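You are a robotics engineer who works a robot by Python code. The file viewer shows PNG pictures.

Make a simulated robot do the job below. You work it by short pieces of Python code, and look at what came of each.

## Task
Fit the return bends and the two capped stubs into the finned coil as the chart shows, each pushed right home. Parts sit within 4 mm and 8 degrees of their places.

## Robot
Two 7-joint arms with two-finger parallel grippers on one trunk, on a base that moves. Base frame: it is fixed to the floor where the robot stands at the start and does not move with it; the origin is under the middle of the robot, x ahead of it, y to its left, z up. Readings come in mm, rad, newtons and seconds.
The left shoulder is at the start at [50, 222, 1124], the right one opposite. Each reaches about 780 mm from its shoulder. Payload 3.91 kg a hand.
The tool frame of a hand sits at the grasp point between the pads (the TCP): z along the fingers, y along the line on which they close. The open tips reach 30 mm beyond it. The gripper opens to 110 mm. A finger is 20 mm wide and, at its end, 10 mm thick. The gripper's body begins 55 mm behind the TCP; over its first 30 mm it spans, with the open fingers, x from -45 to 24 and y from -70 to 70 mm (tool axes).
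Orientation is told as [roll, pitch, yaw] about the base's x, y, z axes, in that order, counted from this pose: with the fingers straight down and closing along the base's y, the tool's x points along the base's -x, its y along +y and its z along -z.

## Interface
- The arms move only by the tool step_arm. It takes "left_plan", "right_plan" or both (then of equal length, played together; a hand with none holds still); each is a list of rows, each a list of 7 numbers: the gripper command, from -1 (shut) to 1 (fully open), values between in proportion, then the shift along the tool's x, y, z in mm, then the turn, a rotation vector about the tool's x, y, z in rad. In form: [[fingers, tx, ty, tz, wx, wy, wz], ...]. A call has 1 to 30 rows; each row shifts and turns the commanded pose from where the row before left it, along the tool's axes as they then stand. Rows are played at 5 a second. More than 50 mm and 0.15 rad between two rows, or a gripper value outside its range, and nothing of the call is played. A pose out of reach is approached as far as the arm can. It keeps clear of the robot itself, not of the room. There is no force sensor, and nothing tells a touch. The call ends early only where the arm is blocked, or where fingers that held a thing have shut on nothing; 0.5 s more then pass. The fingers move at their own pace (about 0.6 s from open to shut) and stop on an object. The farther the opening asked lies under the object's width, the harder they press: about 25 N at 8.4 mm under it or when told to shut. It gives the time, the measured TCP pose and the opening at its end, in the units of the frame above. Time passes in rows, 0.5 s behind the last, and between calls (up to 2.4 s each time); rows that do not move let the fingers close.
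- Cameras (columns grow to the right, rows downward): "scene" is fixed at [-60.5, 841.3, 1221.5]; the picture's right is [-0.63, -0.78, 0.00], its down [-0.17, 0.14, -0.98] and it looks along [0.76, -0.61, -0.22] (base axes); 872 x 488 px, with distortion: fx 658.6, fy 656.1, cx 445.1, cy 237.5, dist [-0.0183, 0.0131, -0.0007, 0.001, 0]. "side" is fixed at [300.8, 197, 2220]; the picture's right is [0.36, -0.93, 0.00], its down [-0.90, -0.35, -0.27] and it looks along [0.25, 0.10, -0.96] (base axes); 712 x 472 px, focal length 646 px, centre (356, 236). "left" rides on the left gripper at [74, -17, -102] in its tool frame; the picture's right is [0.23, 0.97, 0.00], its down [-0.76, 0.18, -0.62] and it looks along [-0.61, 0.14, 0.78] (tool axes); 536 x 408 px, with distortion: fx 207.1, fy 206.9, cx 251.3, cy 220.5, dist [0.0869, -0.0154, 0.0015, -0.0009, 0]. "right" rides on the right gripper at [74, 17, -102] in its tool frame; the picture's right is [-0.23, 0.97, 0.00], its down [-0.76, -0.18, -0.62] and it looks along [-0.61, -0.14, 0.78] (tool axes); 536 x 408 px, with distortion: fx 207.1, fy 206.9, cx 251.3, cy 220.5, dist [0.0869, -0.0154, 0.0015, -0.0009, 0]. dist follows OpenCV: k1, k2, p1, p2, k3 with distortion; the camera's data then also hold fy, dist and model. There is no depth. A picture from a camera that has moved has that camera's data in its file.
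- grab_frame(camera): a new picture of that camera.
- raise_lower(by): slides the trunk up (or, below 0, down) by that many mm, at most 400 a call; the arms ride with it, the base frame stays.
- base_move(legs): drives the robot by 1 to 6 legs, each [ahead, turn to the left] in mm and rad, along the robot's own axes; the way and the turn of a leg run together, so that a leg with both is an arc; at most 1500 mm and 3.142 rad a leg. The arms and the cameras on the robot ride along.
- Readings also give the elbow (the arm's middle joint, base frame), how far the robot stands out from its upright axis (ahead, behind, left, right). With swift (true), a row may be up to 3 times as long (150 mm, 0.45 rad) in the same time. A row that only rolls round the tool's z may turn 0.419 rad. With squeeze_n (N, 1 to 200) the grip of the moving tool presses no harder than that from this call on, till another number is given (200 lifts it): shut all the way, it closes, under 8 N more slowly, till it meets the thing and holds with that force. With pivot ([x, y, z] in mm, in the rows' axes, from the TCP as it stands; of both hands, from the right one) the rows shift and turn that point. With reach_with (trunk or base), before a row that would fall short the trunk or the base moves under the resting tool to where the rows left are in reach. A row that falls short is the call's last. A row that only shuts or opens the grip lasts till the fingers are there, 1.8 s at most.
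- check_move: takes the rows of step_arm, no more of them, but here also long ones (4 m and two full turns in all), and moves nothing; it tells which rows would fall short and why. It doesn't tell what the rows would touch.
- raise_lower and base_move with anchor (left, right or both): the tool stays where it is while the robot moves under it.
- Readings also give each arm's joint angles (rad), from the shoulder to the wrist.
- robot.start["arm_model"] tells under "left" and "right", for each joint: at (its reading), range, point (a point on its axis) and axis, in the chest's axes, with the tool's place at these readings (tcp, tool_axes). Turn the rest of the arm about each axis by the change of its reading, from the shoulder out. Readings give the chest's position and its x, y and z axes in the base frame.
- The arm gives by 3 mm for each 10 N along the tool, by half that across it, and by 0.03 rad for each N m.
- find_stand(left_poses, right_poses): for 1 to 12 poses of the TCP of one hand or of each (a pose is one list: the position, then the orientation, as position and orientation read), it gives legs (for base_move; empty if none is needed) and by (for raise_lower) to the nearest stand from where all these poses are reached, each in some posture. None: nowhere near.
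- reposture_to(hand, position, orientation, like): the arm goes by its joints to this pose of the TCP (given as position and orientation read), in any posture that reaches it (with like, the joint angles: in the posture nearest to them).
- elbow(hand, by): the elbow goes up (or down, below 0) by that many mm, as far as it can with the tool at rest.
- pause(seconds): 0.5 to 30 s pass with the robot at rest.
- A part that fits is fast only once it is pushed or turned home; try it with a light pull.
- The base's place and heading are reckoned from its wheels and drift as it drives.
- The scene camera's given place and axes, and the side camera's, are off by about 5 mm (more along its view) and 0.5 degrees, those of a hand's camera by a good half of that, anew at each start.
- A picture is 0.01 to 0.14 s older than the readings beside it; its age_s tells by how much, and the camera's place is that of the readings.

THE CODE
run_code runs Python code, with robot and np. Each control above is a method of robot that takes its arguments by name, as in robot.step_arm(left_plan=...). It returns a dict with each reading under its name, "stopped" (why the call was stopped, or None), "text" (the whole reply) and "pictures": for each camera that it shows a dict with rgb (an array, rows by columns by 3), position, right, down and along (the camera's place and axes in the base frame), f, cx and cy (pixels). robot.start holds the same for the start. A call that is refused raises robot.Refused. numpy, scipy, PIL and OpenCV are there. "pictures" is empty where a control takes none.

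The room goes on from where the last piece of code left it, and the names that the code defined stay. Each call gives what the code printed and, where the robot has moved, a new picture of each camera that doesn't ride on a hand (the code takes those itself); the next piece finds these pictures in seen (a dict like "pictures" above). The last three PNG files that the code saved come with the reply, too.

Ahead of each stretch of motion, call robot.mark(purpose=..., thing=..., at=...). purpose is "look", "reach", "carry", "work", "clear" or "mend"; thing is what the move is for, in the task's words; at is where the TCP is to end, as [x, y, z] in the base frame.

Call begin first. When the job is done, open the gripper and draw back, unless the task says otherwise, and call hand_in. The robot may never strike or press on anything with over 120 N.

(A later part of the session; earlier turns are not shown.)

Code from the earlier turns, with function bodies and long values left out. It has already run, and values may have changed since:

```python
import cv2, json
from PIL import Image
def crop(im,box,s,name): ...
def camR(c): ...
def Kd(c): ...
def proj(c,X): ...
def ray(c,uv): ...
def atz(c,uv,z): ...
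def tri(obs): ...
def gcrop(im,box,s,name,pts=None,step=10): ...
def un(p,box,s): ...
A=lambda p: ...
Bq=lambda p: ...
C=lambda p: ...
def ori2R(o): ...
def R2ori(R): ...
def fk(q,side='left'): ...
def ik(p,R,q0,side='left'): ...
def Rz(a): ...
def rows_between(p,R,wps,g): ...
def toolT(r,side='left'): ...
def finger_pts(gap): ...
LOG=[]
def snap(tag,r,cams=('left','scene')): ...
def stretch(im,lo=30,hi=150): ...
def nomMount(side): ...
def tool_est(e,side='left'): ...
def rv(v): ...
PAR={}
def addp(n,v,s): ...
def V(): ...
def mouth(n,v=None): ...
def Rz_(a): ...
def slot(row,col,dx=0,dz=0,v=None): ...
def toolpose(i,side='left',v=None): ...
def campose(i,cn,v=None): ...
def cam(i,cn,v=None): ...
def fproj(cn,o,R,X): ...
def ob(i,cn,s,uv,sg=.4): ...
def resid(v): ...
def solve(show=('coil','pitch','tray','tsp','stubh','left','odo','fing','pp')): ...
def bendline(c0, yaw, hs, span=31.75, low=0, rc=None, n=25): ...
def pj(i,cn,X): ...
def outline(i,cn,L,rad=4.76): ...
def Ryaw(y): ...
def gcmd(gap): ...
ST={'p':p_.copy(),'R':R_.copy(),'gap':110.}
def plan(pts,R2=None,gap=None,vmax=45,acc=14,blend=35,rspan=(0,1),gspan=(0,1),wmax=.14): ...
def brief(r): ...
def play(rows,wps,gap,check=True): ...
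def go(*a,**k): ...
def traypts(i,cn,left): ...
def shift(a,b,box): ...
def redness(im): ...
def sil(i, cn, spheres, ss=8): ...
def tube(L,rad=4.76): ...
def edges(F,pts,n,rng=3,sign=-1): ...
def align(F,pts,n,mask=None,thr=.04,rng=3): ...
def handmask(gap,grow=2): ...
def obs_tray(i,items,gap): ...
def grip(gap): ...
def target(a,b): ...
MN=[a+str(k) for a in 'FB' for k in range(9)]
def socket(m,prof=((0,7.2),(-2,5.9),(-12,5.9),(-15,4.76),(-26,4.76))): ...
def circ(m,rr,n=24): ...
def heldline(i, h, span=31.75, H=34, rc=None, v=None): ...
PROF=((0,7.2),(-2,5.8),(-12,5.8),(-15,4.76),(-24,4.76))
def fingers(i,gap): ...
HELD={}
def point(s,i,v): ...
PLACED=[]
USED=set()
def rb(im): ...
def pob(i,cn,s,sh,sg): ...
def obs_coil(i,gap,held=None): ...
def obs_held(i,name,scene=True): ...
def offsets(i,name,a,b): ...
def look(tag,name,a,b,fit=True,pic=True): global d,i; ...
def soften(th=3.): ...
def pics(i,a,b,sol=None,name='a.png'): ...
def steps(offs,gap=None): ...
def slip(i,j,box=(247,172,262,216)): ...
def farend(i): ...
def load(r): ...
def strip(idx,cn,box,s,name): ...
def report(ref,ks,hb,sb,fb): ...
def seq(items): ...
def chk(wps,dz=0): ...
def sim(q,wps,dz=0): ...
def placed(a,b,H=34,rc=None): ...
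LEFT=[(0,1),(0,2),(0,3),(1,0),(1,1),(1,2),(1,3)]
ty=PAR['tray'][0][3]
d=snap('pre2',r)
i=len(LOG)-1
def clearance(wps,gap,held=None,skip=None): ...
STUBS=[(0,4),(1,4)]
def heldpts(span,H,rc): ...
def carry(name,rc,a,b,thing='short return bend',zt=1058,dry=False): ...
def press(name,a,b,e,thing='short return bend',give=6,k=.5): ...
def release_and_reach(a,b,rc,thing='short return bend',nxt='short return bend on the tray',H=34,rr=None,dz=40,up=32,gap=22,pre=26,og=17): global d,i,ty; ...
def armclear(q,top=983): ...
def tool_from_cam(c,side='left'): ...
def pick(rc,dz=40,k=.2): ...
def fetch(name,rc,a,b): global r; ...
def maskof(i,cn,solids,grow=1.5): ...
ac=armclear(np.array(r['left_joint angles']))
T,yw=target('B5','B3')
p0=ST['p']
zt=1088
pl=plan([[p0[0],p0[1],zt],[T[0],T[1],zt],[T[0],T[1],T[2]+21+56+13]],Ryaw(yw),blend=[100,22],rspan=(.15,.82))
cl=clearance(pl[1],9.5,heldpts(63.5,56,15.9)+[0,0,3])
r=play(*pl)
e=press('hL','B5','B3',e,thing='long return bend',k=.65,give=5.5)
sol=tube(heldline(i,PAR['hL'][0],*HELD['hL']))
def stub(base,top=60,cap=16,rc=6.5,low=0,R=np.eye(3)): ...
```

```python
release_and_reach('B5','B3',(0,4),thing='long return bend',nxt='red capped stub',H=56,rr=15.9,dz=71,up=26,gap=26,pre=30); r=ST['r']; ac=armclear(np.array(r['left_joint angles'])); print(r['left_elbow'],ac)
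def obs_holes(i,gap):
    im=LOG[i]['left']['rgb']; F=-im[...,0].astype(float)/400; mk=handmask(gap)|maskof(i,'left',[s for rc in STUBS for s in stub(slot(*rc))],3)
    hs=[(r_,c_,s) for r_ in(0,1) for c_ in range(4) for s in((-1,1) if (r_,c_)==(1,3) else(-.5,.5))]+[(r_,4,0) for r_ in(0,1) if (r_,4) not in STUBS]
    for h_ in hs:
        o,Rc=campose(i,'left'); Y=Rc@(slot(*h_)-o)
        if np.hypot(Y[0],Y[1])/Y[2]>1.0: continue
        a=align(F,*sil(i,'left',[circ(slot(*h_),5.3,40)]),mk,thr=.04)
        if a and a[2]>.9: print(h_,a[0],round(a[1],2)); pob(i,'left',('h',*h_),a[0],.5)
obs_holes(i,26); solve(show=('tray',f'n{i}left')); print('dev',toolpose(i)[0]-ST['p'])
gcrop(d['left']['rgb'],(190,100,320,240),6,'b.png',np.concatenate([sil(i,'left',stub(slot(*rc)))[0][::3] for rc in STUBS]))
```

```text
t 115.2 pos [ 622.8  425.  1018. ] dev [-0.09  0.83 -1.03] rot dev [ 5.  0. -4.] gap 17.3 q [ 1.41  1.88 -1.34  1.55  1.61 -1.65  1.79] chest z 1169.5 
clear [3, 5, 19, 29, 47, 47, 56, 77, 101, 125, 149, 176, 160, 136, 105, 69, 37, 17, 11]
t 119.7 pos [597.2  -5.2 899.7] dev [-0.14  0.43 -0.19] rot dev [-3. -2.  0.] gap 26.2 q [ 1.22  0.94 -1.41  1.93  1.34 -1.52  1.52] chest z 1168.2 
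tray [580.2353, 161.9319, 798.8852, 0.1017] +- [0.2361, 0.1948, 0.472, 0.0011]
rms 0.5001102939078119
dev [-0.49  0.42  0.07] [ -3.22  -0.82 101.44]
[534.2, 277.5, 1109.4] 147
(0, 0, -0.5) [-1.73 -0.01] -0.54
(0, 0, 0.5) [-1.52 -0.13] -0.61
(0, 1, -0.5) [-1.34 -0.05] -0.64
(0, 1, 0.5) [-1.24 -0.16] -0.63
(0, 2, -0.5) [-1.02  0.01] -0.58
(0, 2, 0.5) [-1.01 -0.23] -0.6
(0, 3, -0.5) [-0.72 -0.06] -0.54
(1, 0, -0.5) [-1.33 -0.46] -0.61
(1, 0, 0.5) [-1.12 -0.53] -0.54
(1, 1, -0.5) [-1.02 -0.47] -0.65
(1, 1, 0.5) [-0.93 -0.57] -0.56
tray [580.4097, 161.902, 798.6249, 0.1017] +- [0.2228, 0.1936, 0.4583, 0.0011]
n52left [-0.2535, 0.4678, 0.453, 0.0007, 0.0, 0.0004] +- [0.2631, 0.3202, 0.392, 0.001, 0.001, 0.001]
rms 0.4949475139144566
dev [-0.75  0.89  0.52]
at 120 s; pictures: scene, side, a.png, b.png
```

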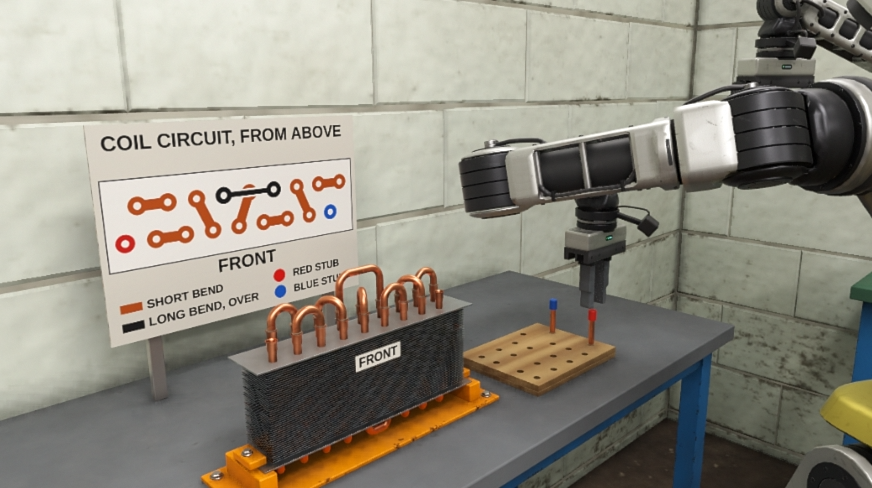

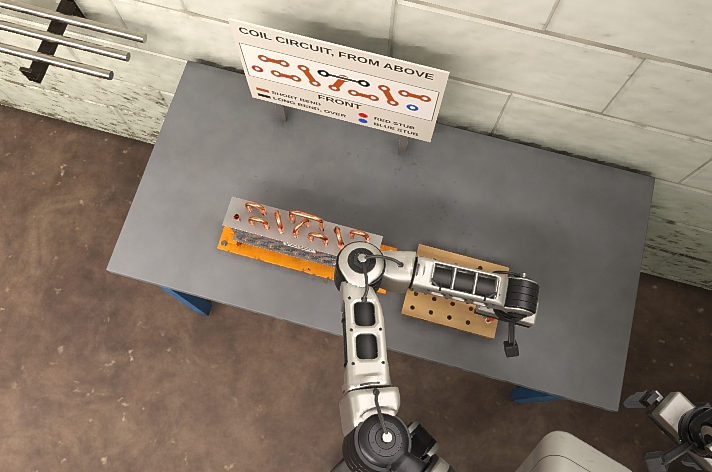

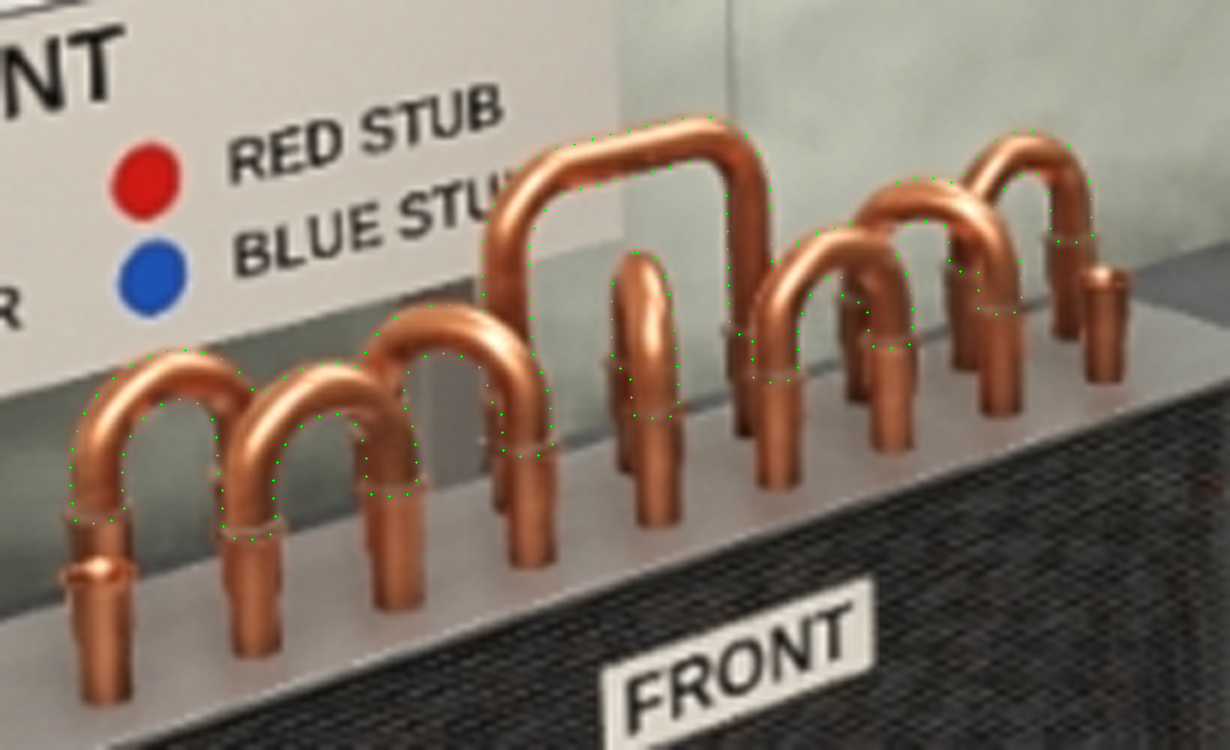

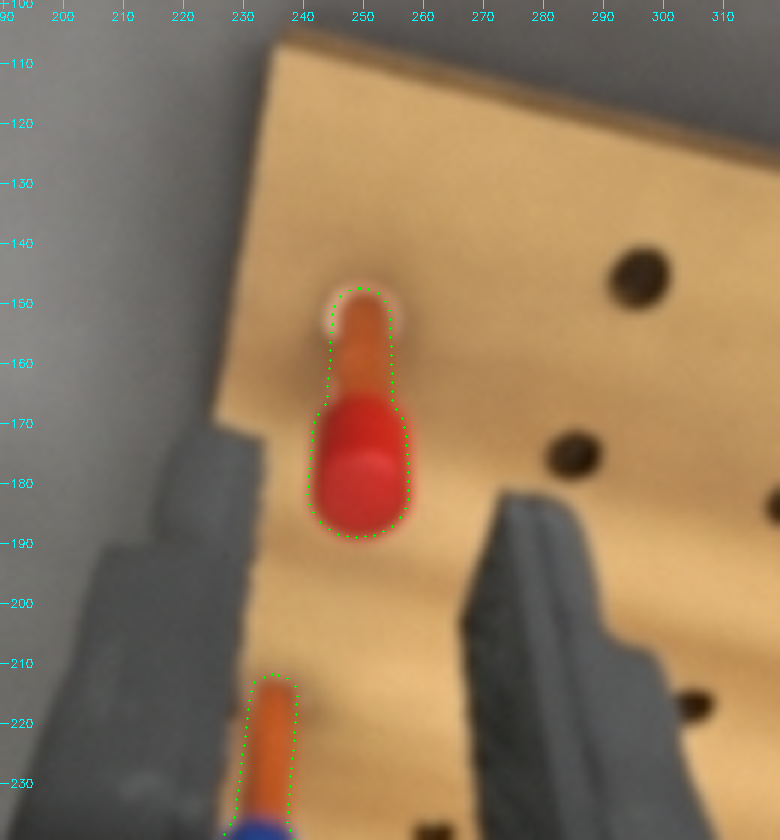

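```python
def heldstub(i,h,top=0,low=72):
    p,R=toolpose(i); Q=R@rv([h[3],h[4],0])
    prof=[(z,rr) for z,rr in((0,6.5),(16,6.5),(16.1,4.76))] if top==0 else [(top,4.76)]
    return [s@Q.T+p+R@h[:3] for s in socket(np.zeros(3),prof+[(low,4.76)])]
def stublook(tag,name,n,fit=True):
    global d,i
    d=snap(tag,ST['r']); i=len(LOG)-1; d['cmd']=ST['p'].copy(); return stubfit(name,n,fit)
def stubfit(name,n,fit=True):
    h=PAR[name][0]; sol=heldstub(i,h); obs_coil(i,13,sol); soc=[s for m in MN for s in socket(mouth(m),PROF)]+PLACED
    if fit:
        a=align(redness(d['left']['rgb']),*sil(i,'left',sol),handmask(13)|maskof(i,'left',soc+sol[:1],2),thr=.02); print('hand tube',a)
        if a: pob(i,'left',('hb',name,(0,0,50)),a[0],np.array([.4,20.]))
        a=align(-d['scene']['rgb'][...,2].astype(float)/400,*sil(i,'scene',sol),maskof(i,'scene',fingers(i,13)+soc,2),thr=.02); print('scene tube',a)
        if a: pob(i,'scene',('hb',name,(0,0,38)),a[0],np.array([.25,20.]))
    solve(show=(f'n{i}left',)); return stubshow(name,n)
def stubshow(name,n):
    v=V(); e=(point(('hb',name,(0,0,72)),i,v)-mouth(n))[None]
    print('tip-mouth',e,'held',v[name].round(3).tolist(),'tool dev',toolpose(i)[0]-ST['p'],'ori',R2ori(toolpose(i)[1])*1000,'load',load(d['r']))
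    sol=heldstub(i,v[name]); c0=pj(i,'scene',mouth(n))[0].astype(int)
    gcrop(d['left']['rgb'],(220,125,290,220),10,'a.png',np.r_[sil(i,'left',sol)[0][::4],pj(i,'left',circ(mouth(n),7.2,12))])
    gcrop(d['scene']['rgb'],(c0[0]-30,c0[1]-80,c0[0]+30,c0[1]+20),10,'b.png',np.r_[sil(i,'scene',sol)[0][::4],pj(i,'scene',circ(mouth(n),7.2,12))])
    return e
def fetchstub(name,rc,n,thing):
    global r
    r=pick(rc,dz=71,k=.2); assert 10<r['left_finger_gap']<15; STUBS.remove(rc)
    addp(name,[0,0,11,0,0],[.7,.15,.8,.005,.012])
    T=mouth(n); p0=ST['p']; zt=1090
    pl=plan([[p0[0],p0[1],zt],[T[0],T[1],zt],[T[0],T[1],T[2]+83+13]],blend=[110,25])
    cl=clearance(pl[1],13,np.concatenate([circ(np.array([0,0,z]),6) for z in range(11,84,4)])); print(cl); assert min(cl)>=9
    robot.mark(purpose='carry',thing=thing,at=(T+[0,0,83-10.4]).round(1).tolist())
    r=play(*pl); return stublook('hov'+name,name,n)
e=fetchstub('hR',(0,4),'F0','red capped stub')
```

```text
t 121.2 pos [597.4  -4.8 869.2] dev [-0.26  1.07 -0.42] rot dev [-3. -2.  0.] gap 12.3 q [ 1.16  0.93 -1.43  1.89  1.28 -1.46  1.51] chest z 1168.2 
[63, 63, 67, 67, 85, 116, 147, 172, 139, 105, 82, 55, 40, 31, 26, 26, 27, 24, 25, 19, 13]
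t 125.8 pos [ 580.1  562.9 1048.4] dev [-0.94 -1.82 -1.56] rot dev [ 0. -1. -2.] gap 12.3 q [ 1.2   1.95 -1.19  1.09  1.67 -1.67 -0.27] chest z 1170.0 
mouths F0[-0.2   0.84](0.55)
hand tube (array([-0.7 ,  1.51]), np.float64(-0.605265294919177), np.float64(0.20233463035019456), np.float64(0.09472517602951214))
scene tube (array([-0.04, -0.07]), np.float64(-0.3524076058628574), np.float64(0.2838283828382838), np.float64(0.143495270520551))
n54left [-0.262, -0.0012, -0.1014, -0.0, 0.0002, 0.0] +- [0.3478, 0.2964, 0.3964, 0.001, 0.001, 0.001]
rms 0.49528954237195294
tip-mouth [[-0.27 -1.49 12.39]] held [-0.34, -0.044, 10.984, 0.003, -0.005] tool dev [-0.96 -1.47 -0.62] ori [  1.46  -0.61 100.88] load -0.14
at 126 s; pictures: scene, side, a.png, b.png
```

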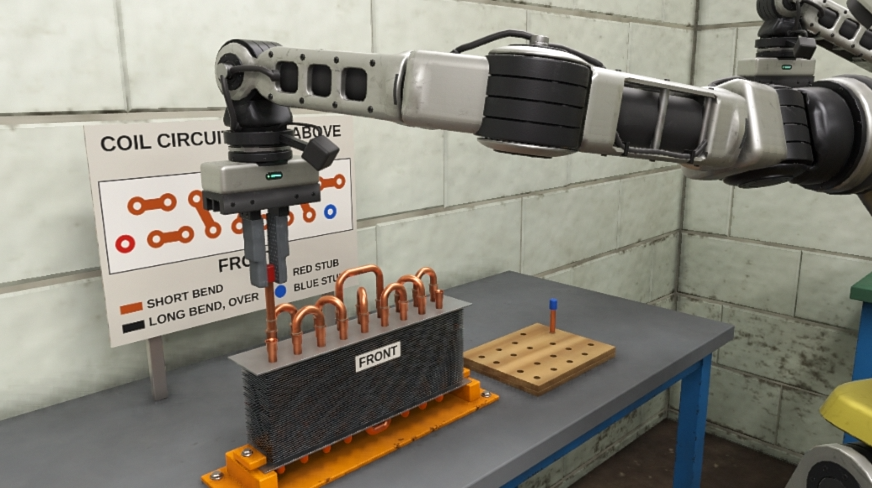

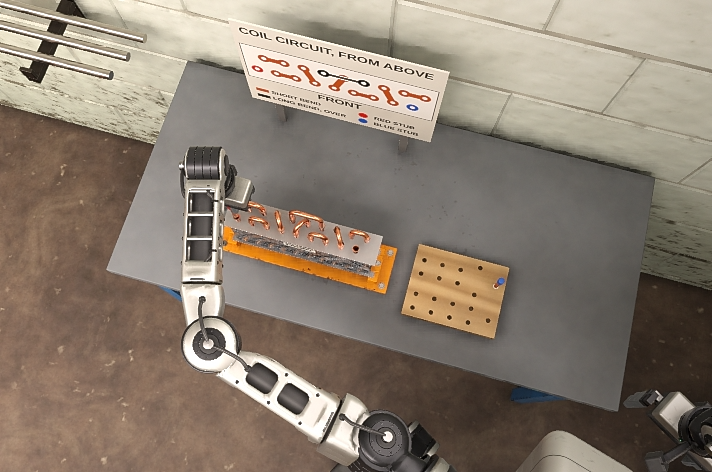

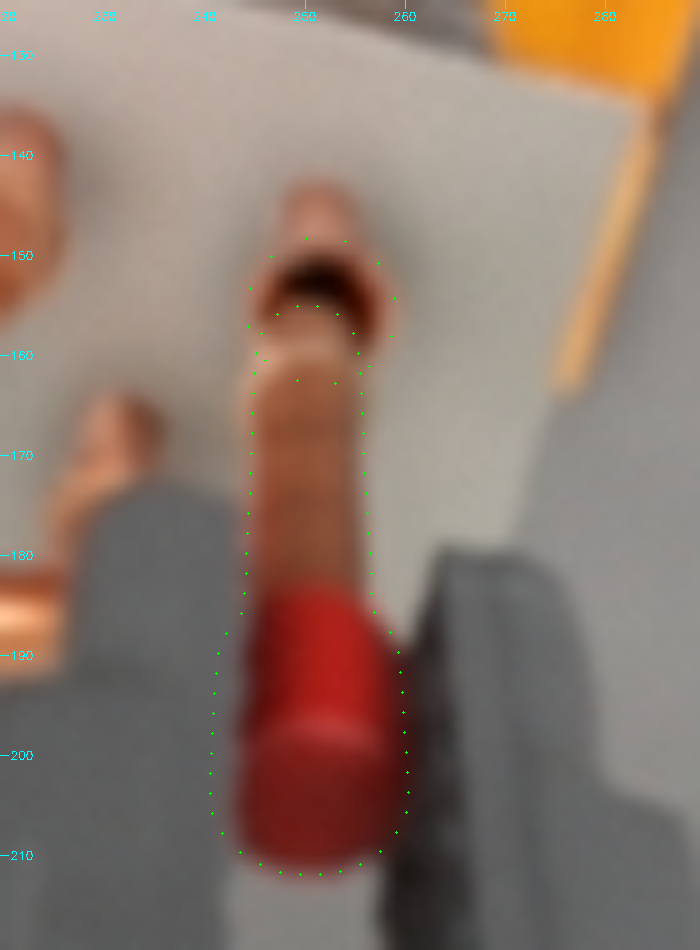

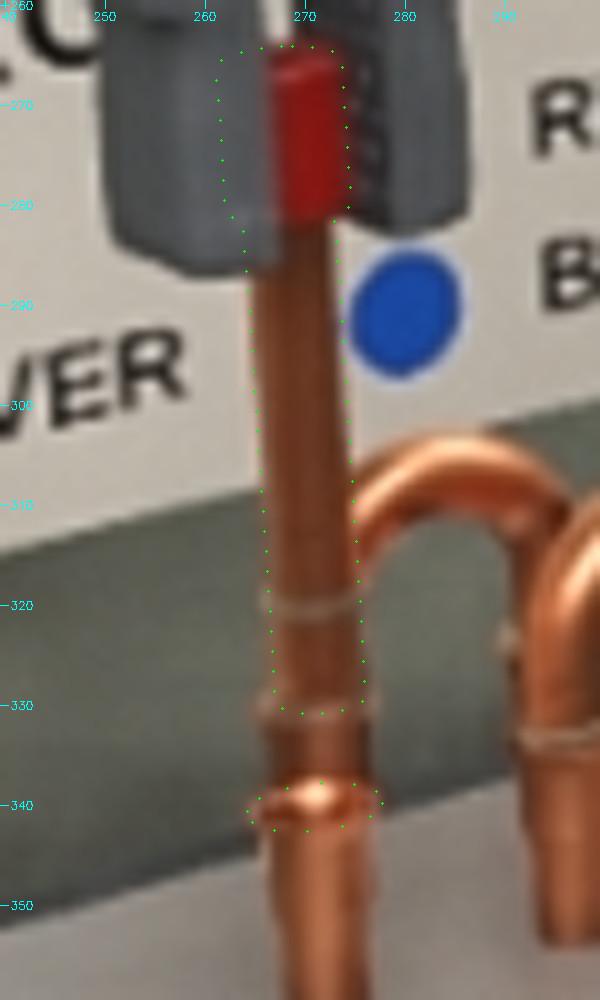

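```python
def pressstub(name,n,e,thing,give=5,k=.65):
    m=e.mean(0); dv=toolpose(len(LOG)-1)[0]-ST['p']; cx,cy=-(m-k*dv)[:2]; top=m[2]-dv[2]+.5
    robot.mark(purpose='work',thing=thing,at=(ST['p']+[cx,cy,-top-10.4]).round(1).tolist())
    steps([(cx,cy,z-top) for z in[top*.55,2.5,-1.5,-6,-10,-10.4-give/2,-10.4-give]])
    return stublook('push'+name,name,n,fit=False)
e=pressstub('hR','F0',e,'red capped stub')
```

```text
t 127.3 pos [ 580.   564.9 1025.7] dev [-0.69 -0.35  4.64] rot dev [ 3. -5.  1.] gap 12.3 q [ 1.23  1.95 -1.29  1.1   1.7  -1.58 -0.27] chest z 1169.4 
mouths
rms 0.4952895996665503
tip-mouth [[ -0.68   0.22 -10.91]] held [-0.34, -0.044, 10.984, 0.003, -0.005] tool dev [-1.3  -0.43  4.99] ori [  2.73  -4.2  102.87] load 1.14
at 127 s; pictures: scene, side, a.png, b.png
```

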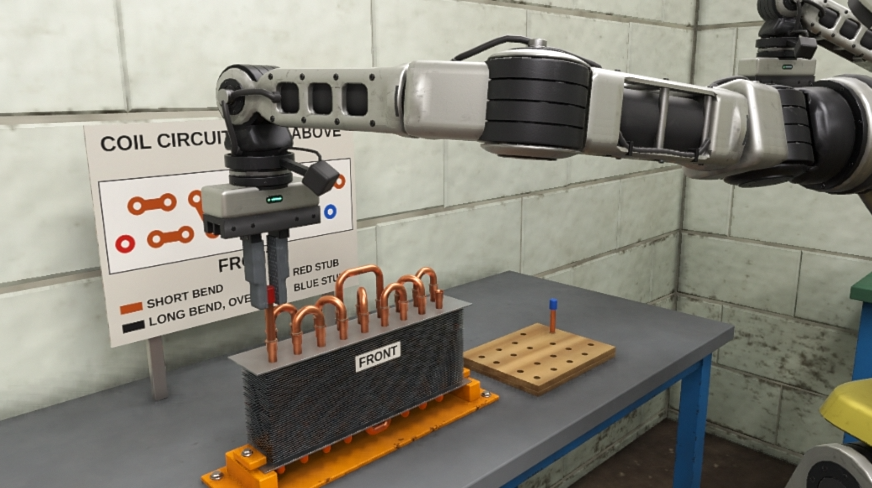

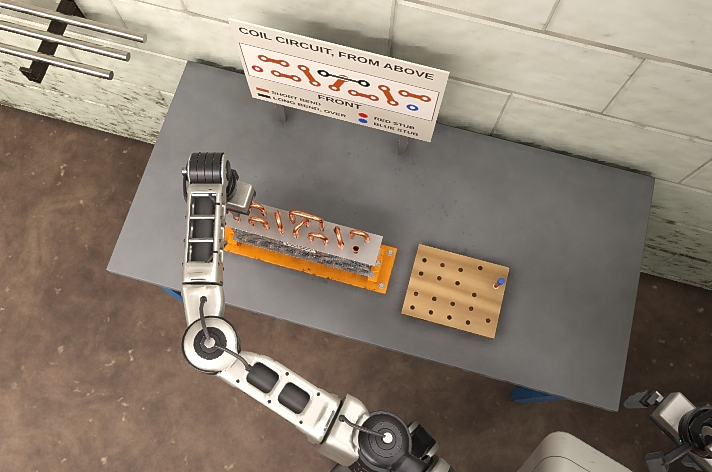

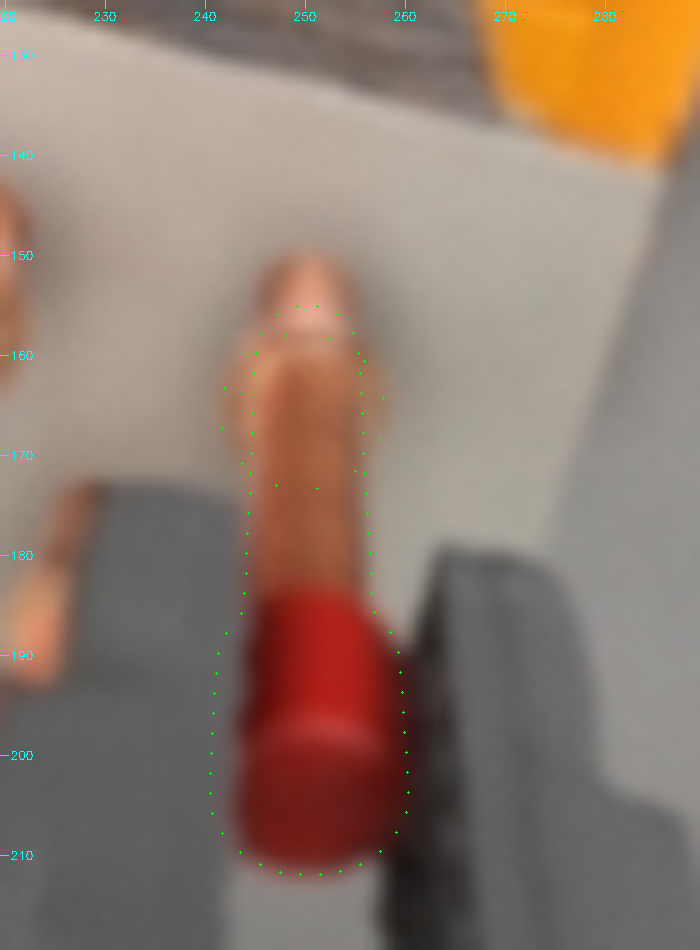

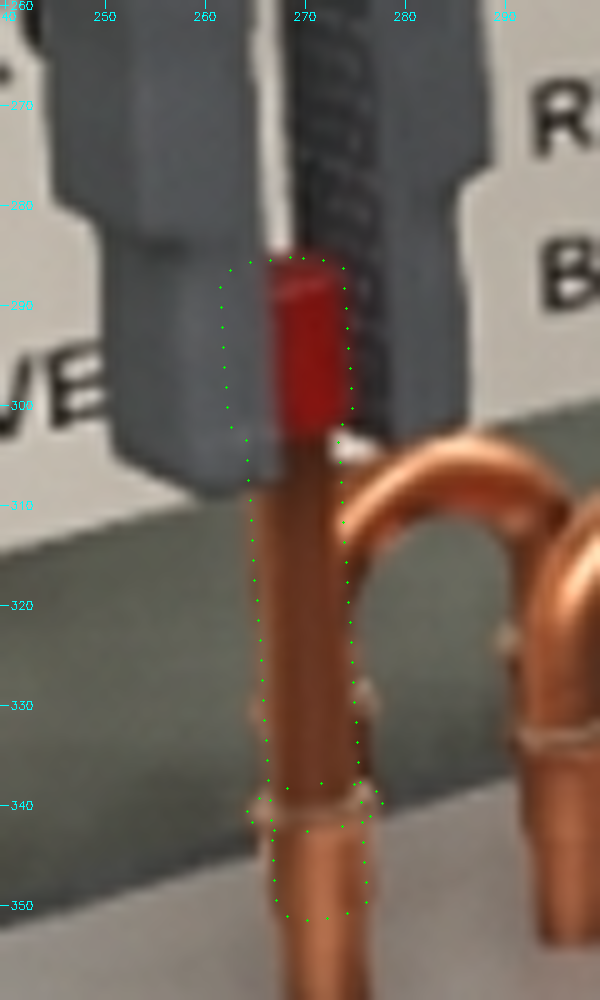

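```python
PLACED.extend(stub(mouth('F0'),top=61.6)); USED.add('F0')
release_and_reach('F0',None,(1,4),thing='red capped stub',nxt='blue capped stub',dz=71,up=42,gap=28,pre=30,og=28); r=ST['r']; ac=armclear(np.array(r['left_joint angles']),1005); print(r['left_elbow'],ac)
obs_holes(i,28); solve(show=('tray',f'n{i}left')); print('dev',toolpose(i)[0]-ST['p'])
gcrop(d['left']['rgb'],(190,100,320,240),6,'b.png',np.concatenate([sil(i,'left',stub(slot(*rc)))[0][::3] for rc in STUBS]))
```

```text
t 128.2 pos [ 580.3  565.  1025.2] dev [-0.39 -0.25  0.14] rot dev [-3.  1.  1.] gap 28.3 q [ 1.22  1.94 -1.29  1.1   1.7  -1.59 -0.28] chest z 1169.7 
clear [7, 6, 19, 35, 49, 48, 48, 50, 69, 70, 83, 110, 144, 180, 181, 151, 111, 69, 37, 18, 13]
t 132.7 pos [673.4   0.5 898.8] dev [-3.64 -1.93 -0.84] rot dev [1. 1. 1.] gap 28.3 q [ 1.26  0.88 -1.4   1.6   1.38 -1.51  1.27] chest z 1170.1 
tray [580.3813, 161.9089, 798.6353, 0.1015] +- [0.222, 0.1929, 0.4585, 0.0011]
rms 0.49528962252972153
dev [-3.99 -1.54 -0.08] [  0.42   1.81 102.48]
[545.5, 257.4, 1110.1] 134
(0, 1, 0.5) [-0.48 -2.28] -0.42
(0, 2, -0.5) [-0.31 -2.6 ] -0.41
(0, 2, 0.5) [-0.35 -2.4 ] -0.41
(0, 3, -0.5) [-0.15 -2.69] -0.39
(0, 3, 0.5) [-0.11 -2.34] -0.38
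(1, 0, -0.5) [-0.64 -2.05] -0.55
(1, 0, 0.5) [-0.6  -1.95] -0.54
(1, 1, -0.5) [-0.45 -2.07] -0.61
(1, 1, 0.5) [-0.5  -1.98] -0.52
(1, 2, -0.5) [-0.39 -2.09] -0.55
(1, 2, 0.5) [-0.46 -1.94] -0.48
(1, 3, -1) [-0.18 -2.2 ] -0.45
(0, 4, 0) [ 0.14 -2.54] -0.37
tray [580.3707, 161.8723, 798.5097, 0.1009] +- [0.2168, 0.1904, 0.4512, 0.001]
n56left [1.108, 0.4866, 1.0834, 0.0009, -0.0004, -0.0002] +- [0.2519, 0.262, 0.458, 0.0011, 0.001, 0.0009]
rms 0.49179309050267384
dev [-2.88 -1.05  1.  ]
at 133 s; pictures: scene, side, a.png, b.png
```

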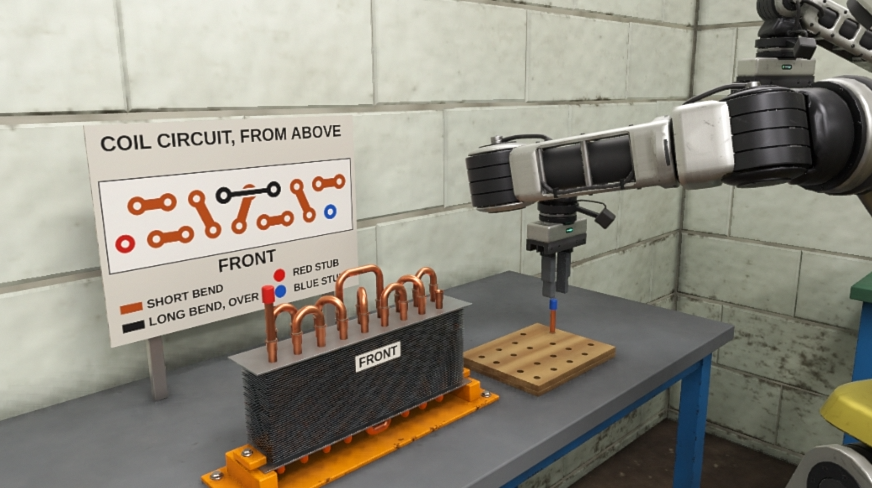

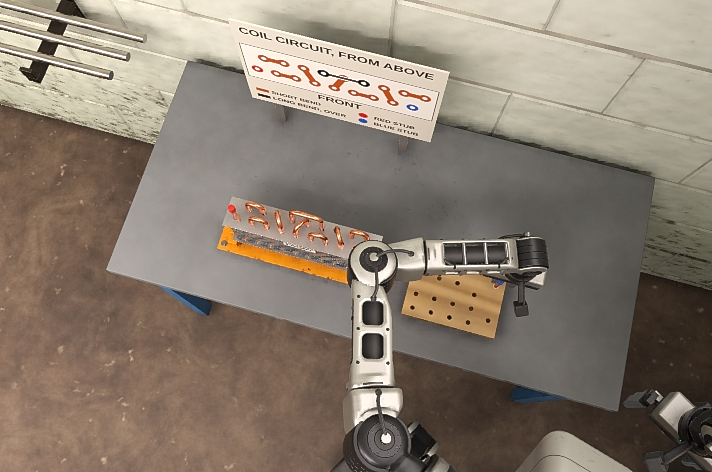

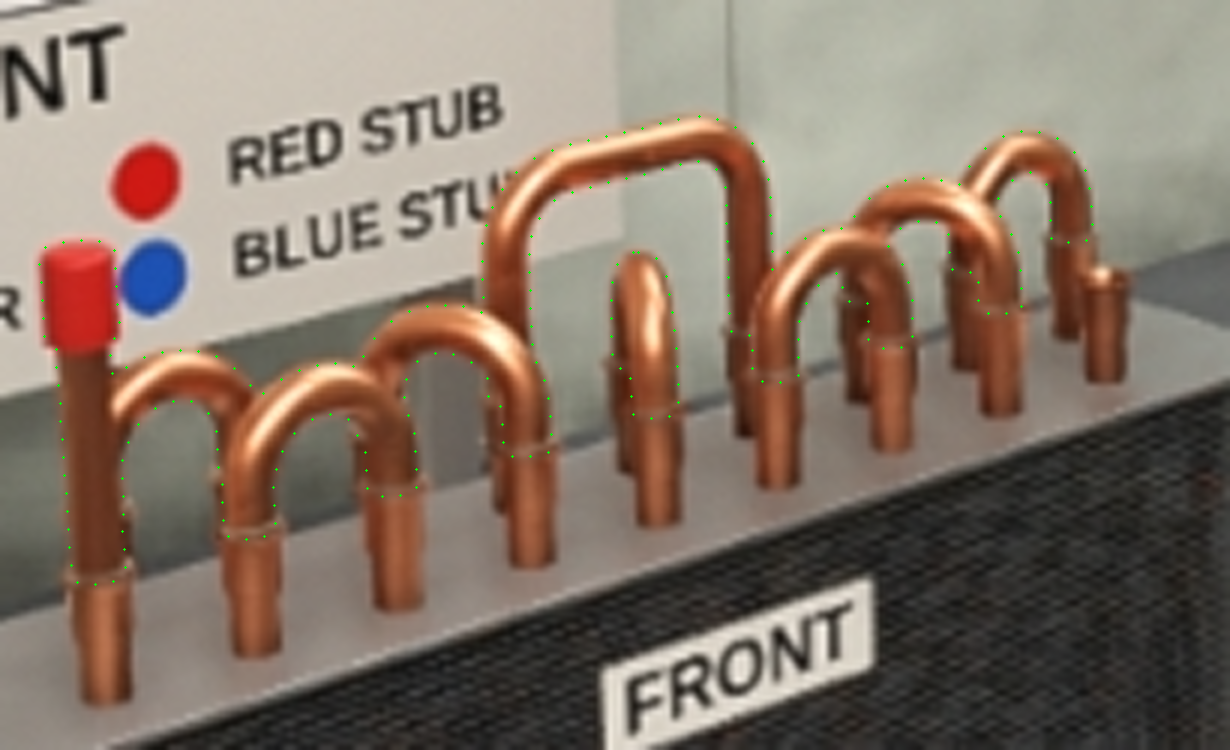

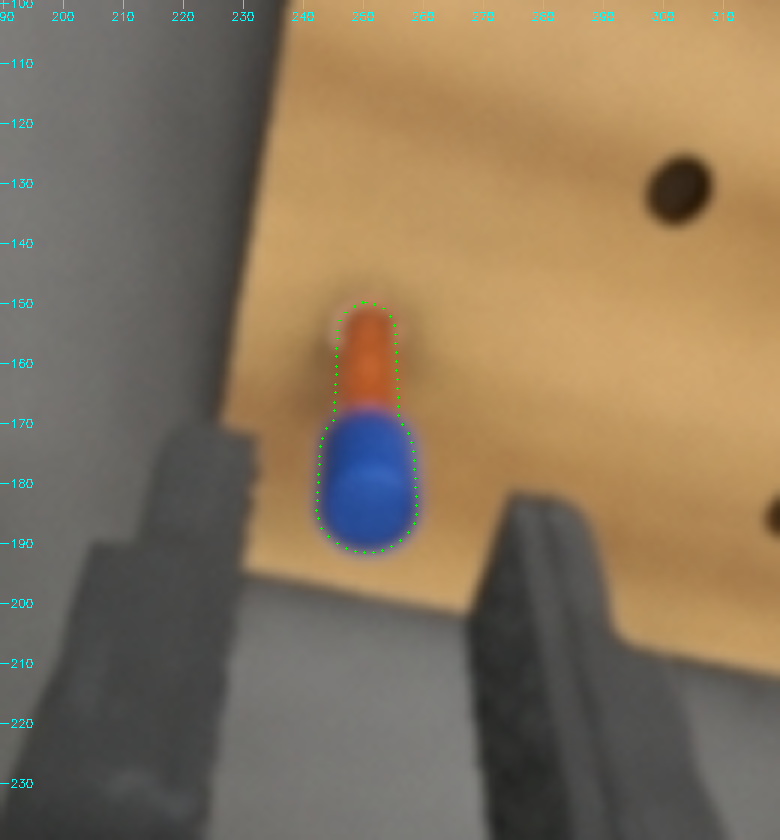

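```python
e=fetchstub('hB',(1,4),'F8','blue capped stub')
```

```text
t 134.2 pos [676.    2.7 869.4] dev [-1.5   0.1  -0.11] rot dev [-0.  1.  0.] gap 12.2 q [ 1.21  0.86 -1.41  1.57  1.34 -1.45  1.25] chest z 1170.0 
[196, 197, 200, 212, 230, 240, 210, 172, 134, 101, 64, 36, 22, 16, 13]
t 137.6 pos [ 605.6  311.3 1049.4] dev [-1.03 -0.75 -0.58] rot dev [-0.  1.  0.] gap 12.2 q [ 1.53  1.81 -1.31  1.88  1.65 -1.79  0.63] chest z 1170.0 
mouths F8[-0.62 -0.7 ](0.59)
hand tube (array([-0.79,  1.23]), np.float64(-0.9510119535921236), np.float64(0.08914728682170543), np.float64(0.0431945519835622))
scene tube (array([-1.28, -1.14]), np.float64(-0.12672454184685947), np.float64(0.44534412955465585), np.float64(0.07293214712565488))
n58left [0.2748, 0.4491, 0.055, 0.0002, -0.0001, 0.0] +- [0.3356, 0.3471, 0.3916, 0.001, 0.001, 0.001]
rms 0.4914322341845689
tip-mouth [[ 0.33  0.17 13.22]] held [-0.969, -0.013, 10.989, 0.001, -0.011] tool dev [-1.31 -0.02  0.21] ori [ 1.1   1.48 99.9 ] load -0.06
at 138 s; pictures: scene, side, a.png, b.png
```

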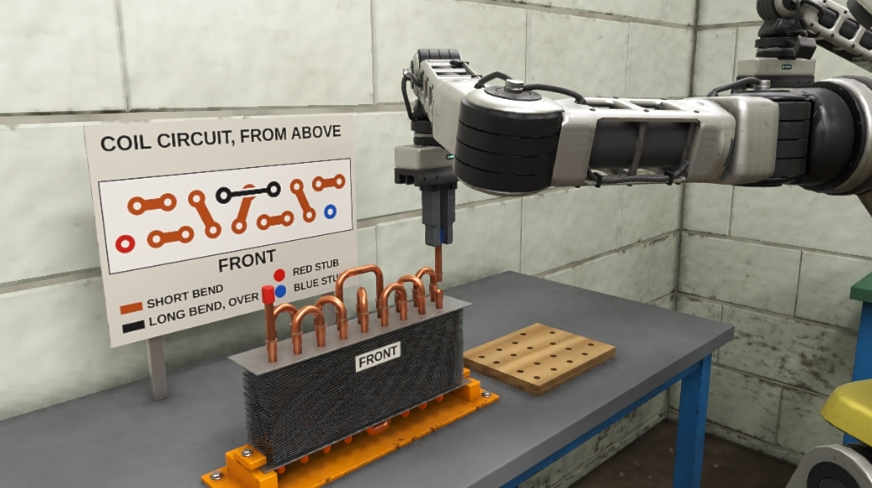

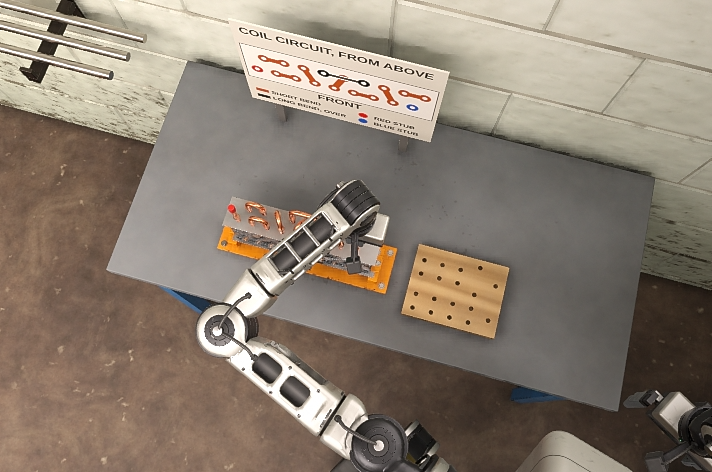

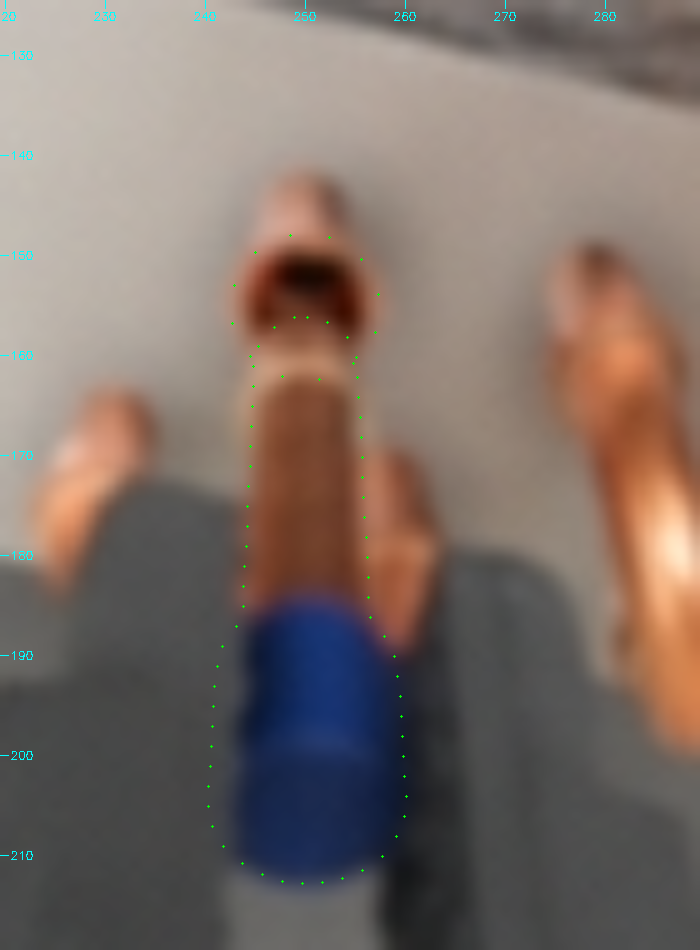

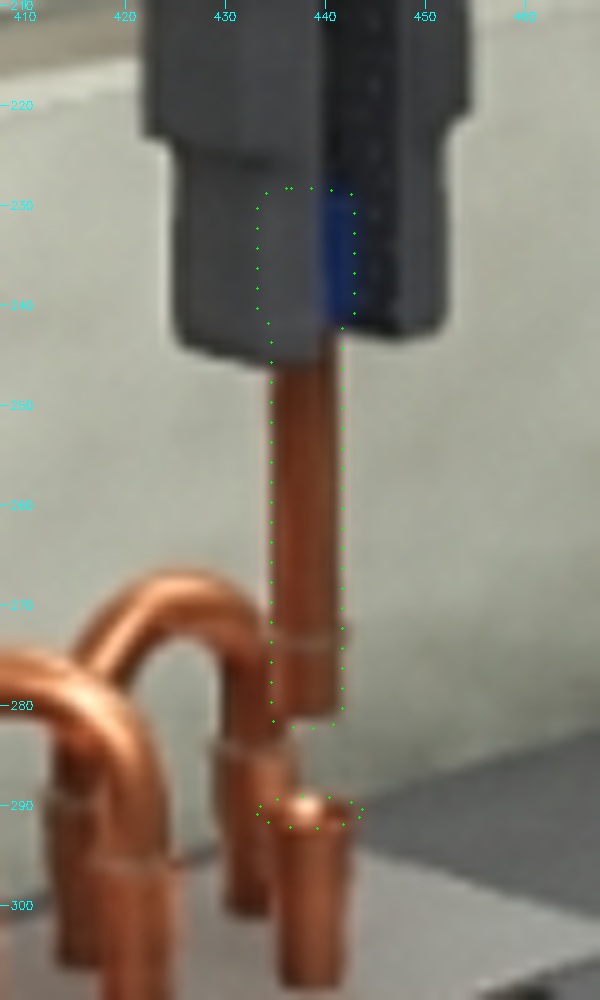

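```python
e=pressstub('hB','F8',e,'blue capped stub',give=6,k=.2)
```

```text
t 139.1 pos [ 604.6  311.3 1025. ] dev [-1.45 -0.58  4.93] rot dev [ 1. -4.  1.] gap 12.2 q [ 1.49  1.83 -1.36  1.9   1.63 -1.69  0.62] chest z 1170.7 
mouths
rms 0.4914322831545711
tip-mouth [[ -0.4   -0.03 -11.11]] held [-0.969, -0.013, 10.989, 0.001, -0.011] tool dev [-1.92 -0.13  5.78] ori [  1.49  -4.37 101.53] load 1.3
at 139 s; pictures: scene, side, a.png, b.png
```

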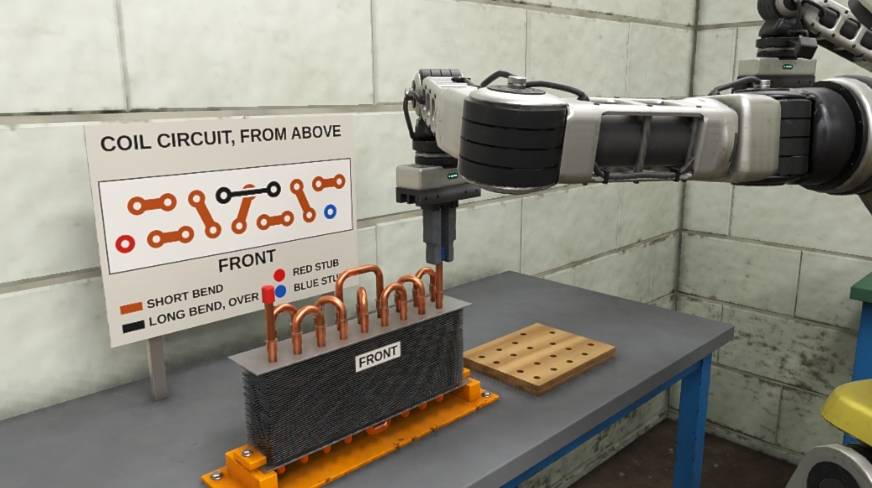

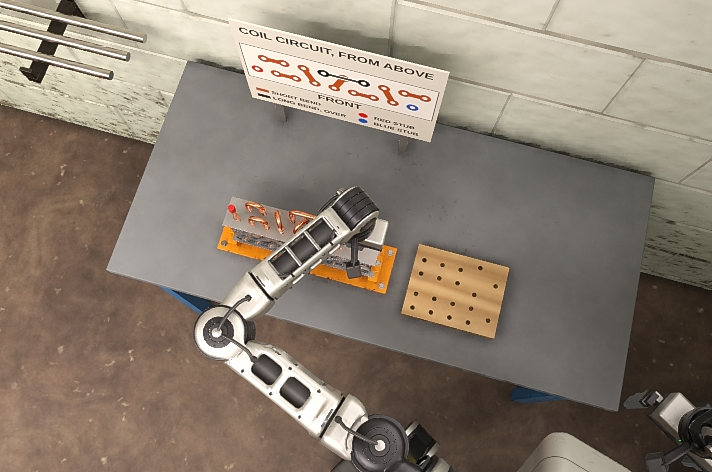

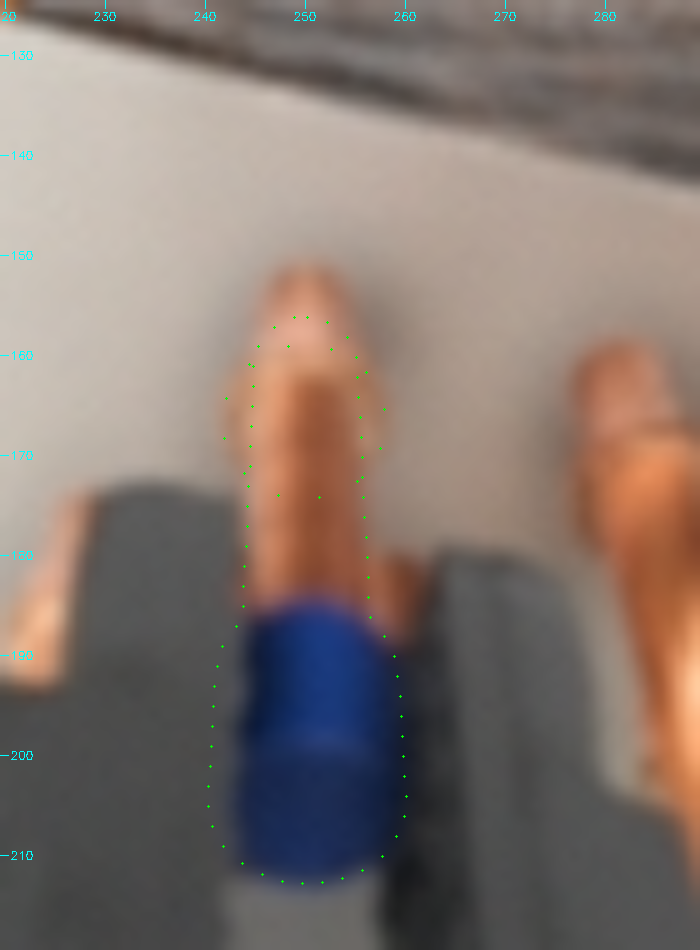

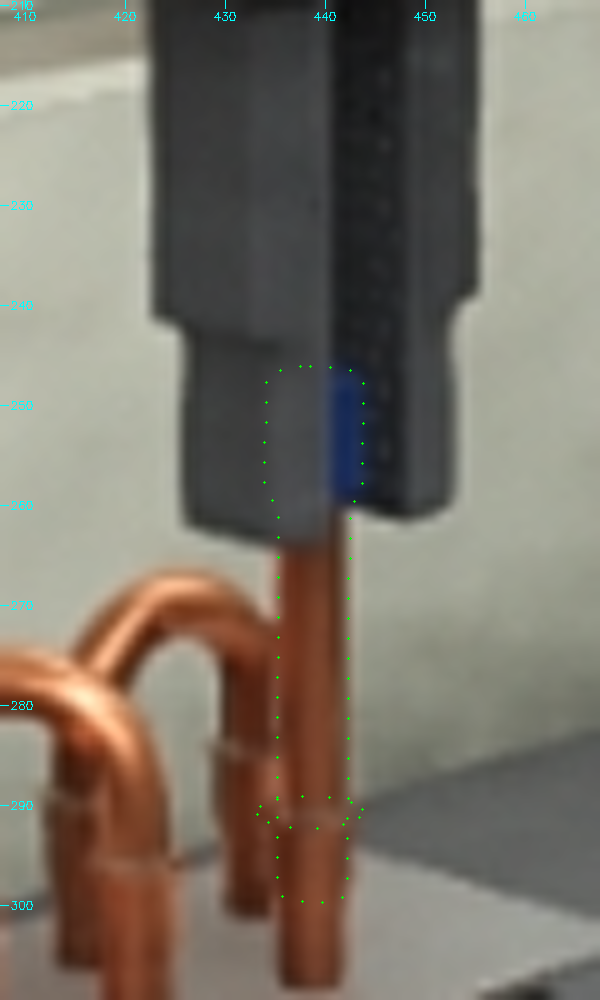

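```python
PLACED.extend(stub(mouth('F8'),top=61.6)); USED.add('F8')
robot.mark(purpose='clear',thing='blue capped stub',at=[500,370,1095])
seq([((0,0,4),0),((0,0,4),28)]); p0=ST['p']
pl=plan([[p0[0],p0[1],1092],[500,370,1095]],gap=110,blend=28,gspan=(.3,.8)); cl=clearance(pl[1],28); print(cl)
r=play(*pl)
d=snap('end',r,('left','scene','side')); i=len(LOG)-1
gcrop(d['scene']['rgb'],(255,235,460,370),6,'a.png',sil(i,'scene',PLACED)[0][::6],step=0)
gcrop(d['side']['rgb'],(215,185,400,280),7,'b.png',sil(i,'side',PLACED)[0][::6],step=0)
Image.fromarray(cv2.resize(np.ascontiguousarray(d['left']['rgb'][100:300,90:420][::-1,::-1]),None,fx=4,fy=4,interpolation=cv2.INTER_CUBIC)).save('c.png')
```

```text
t 140.0 pos [ 604.5  311.6 1023.1] dev [-1.55 -0.28 -0.97] rot dev [ 1. -4.  1.] gap 28.4 q [ 1.49  1.83 -1.36  1.9   1.63 -1.69  0.63] chest z 1169.0 
[7, 7, 16, 38, 54, 75, 93, 103]
t 142.0 pos [ 498.8  369.6 1094.4] dev [-1.2 -0.4 -0.6] rot dev [4. 1. 4.] gap 110.1 q [ 1.32  2.26 -1.06  2.06  1.86 -1.77  0.42] chest z 1168.9
at 142 s; pictures: scene, side, a.png, b.png, c.png
```

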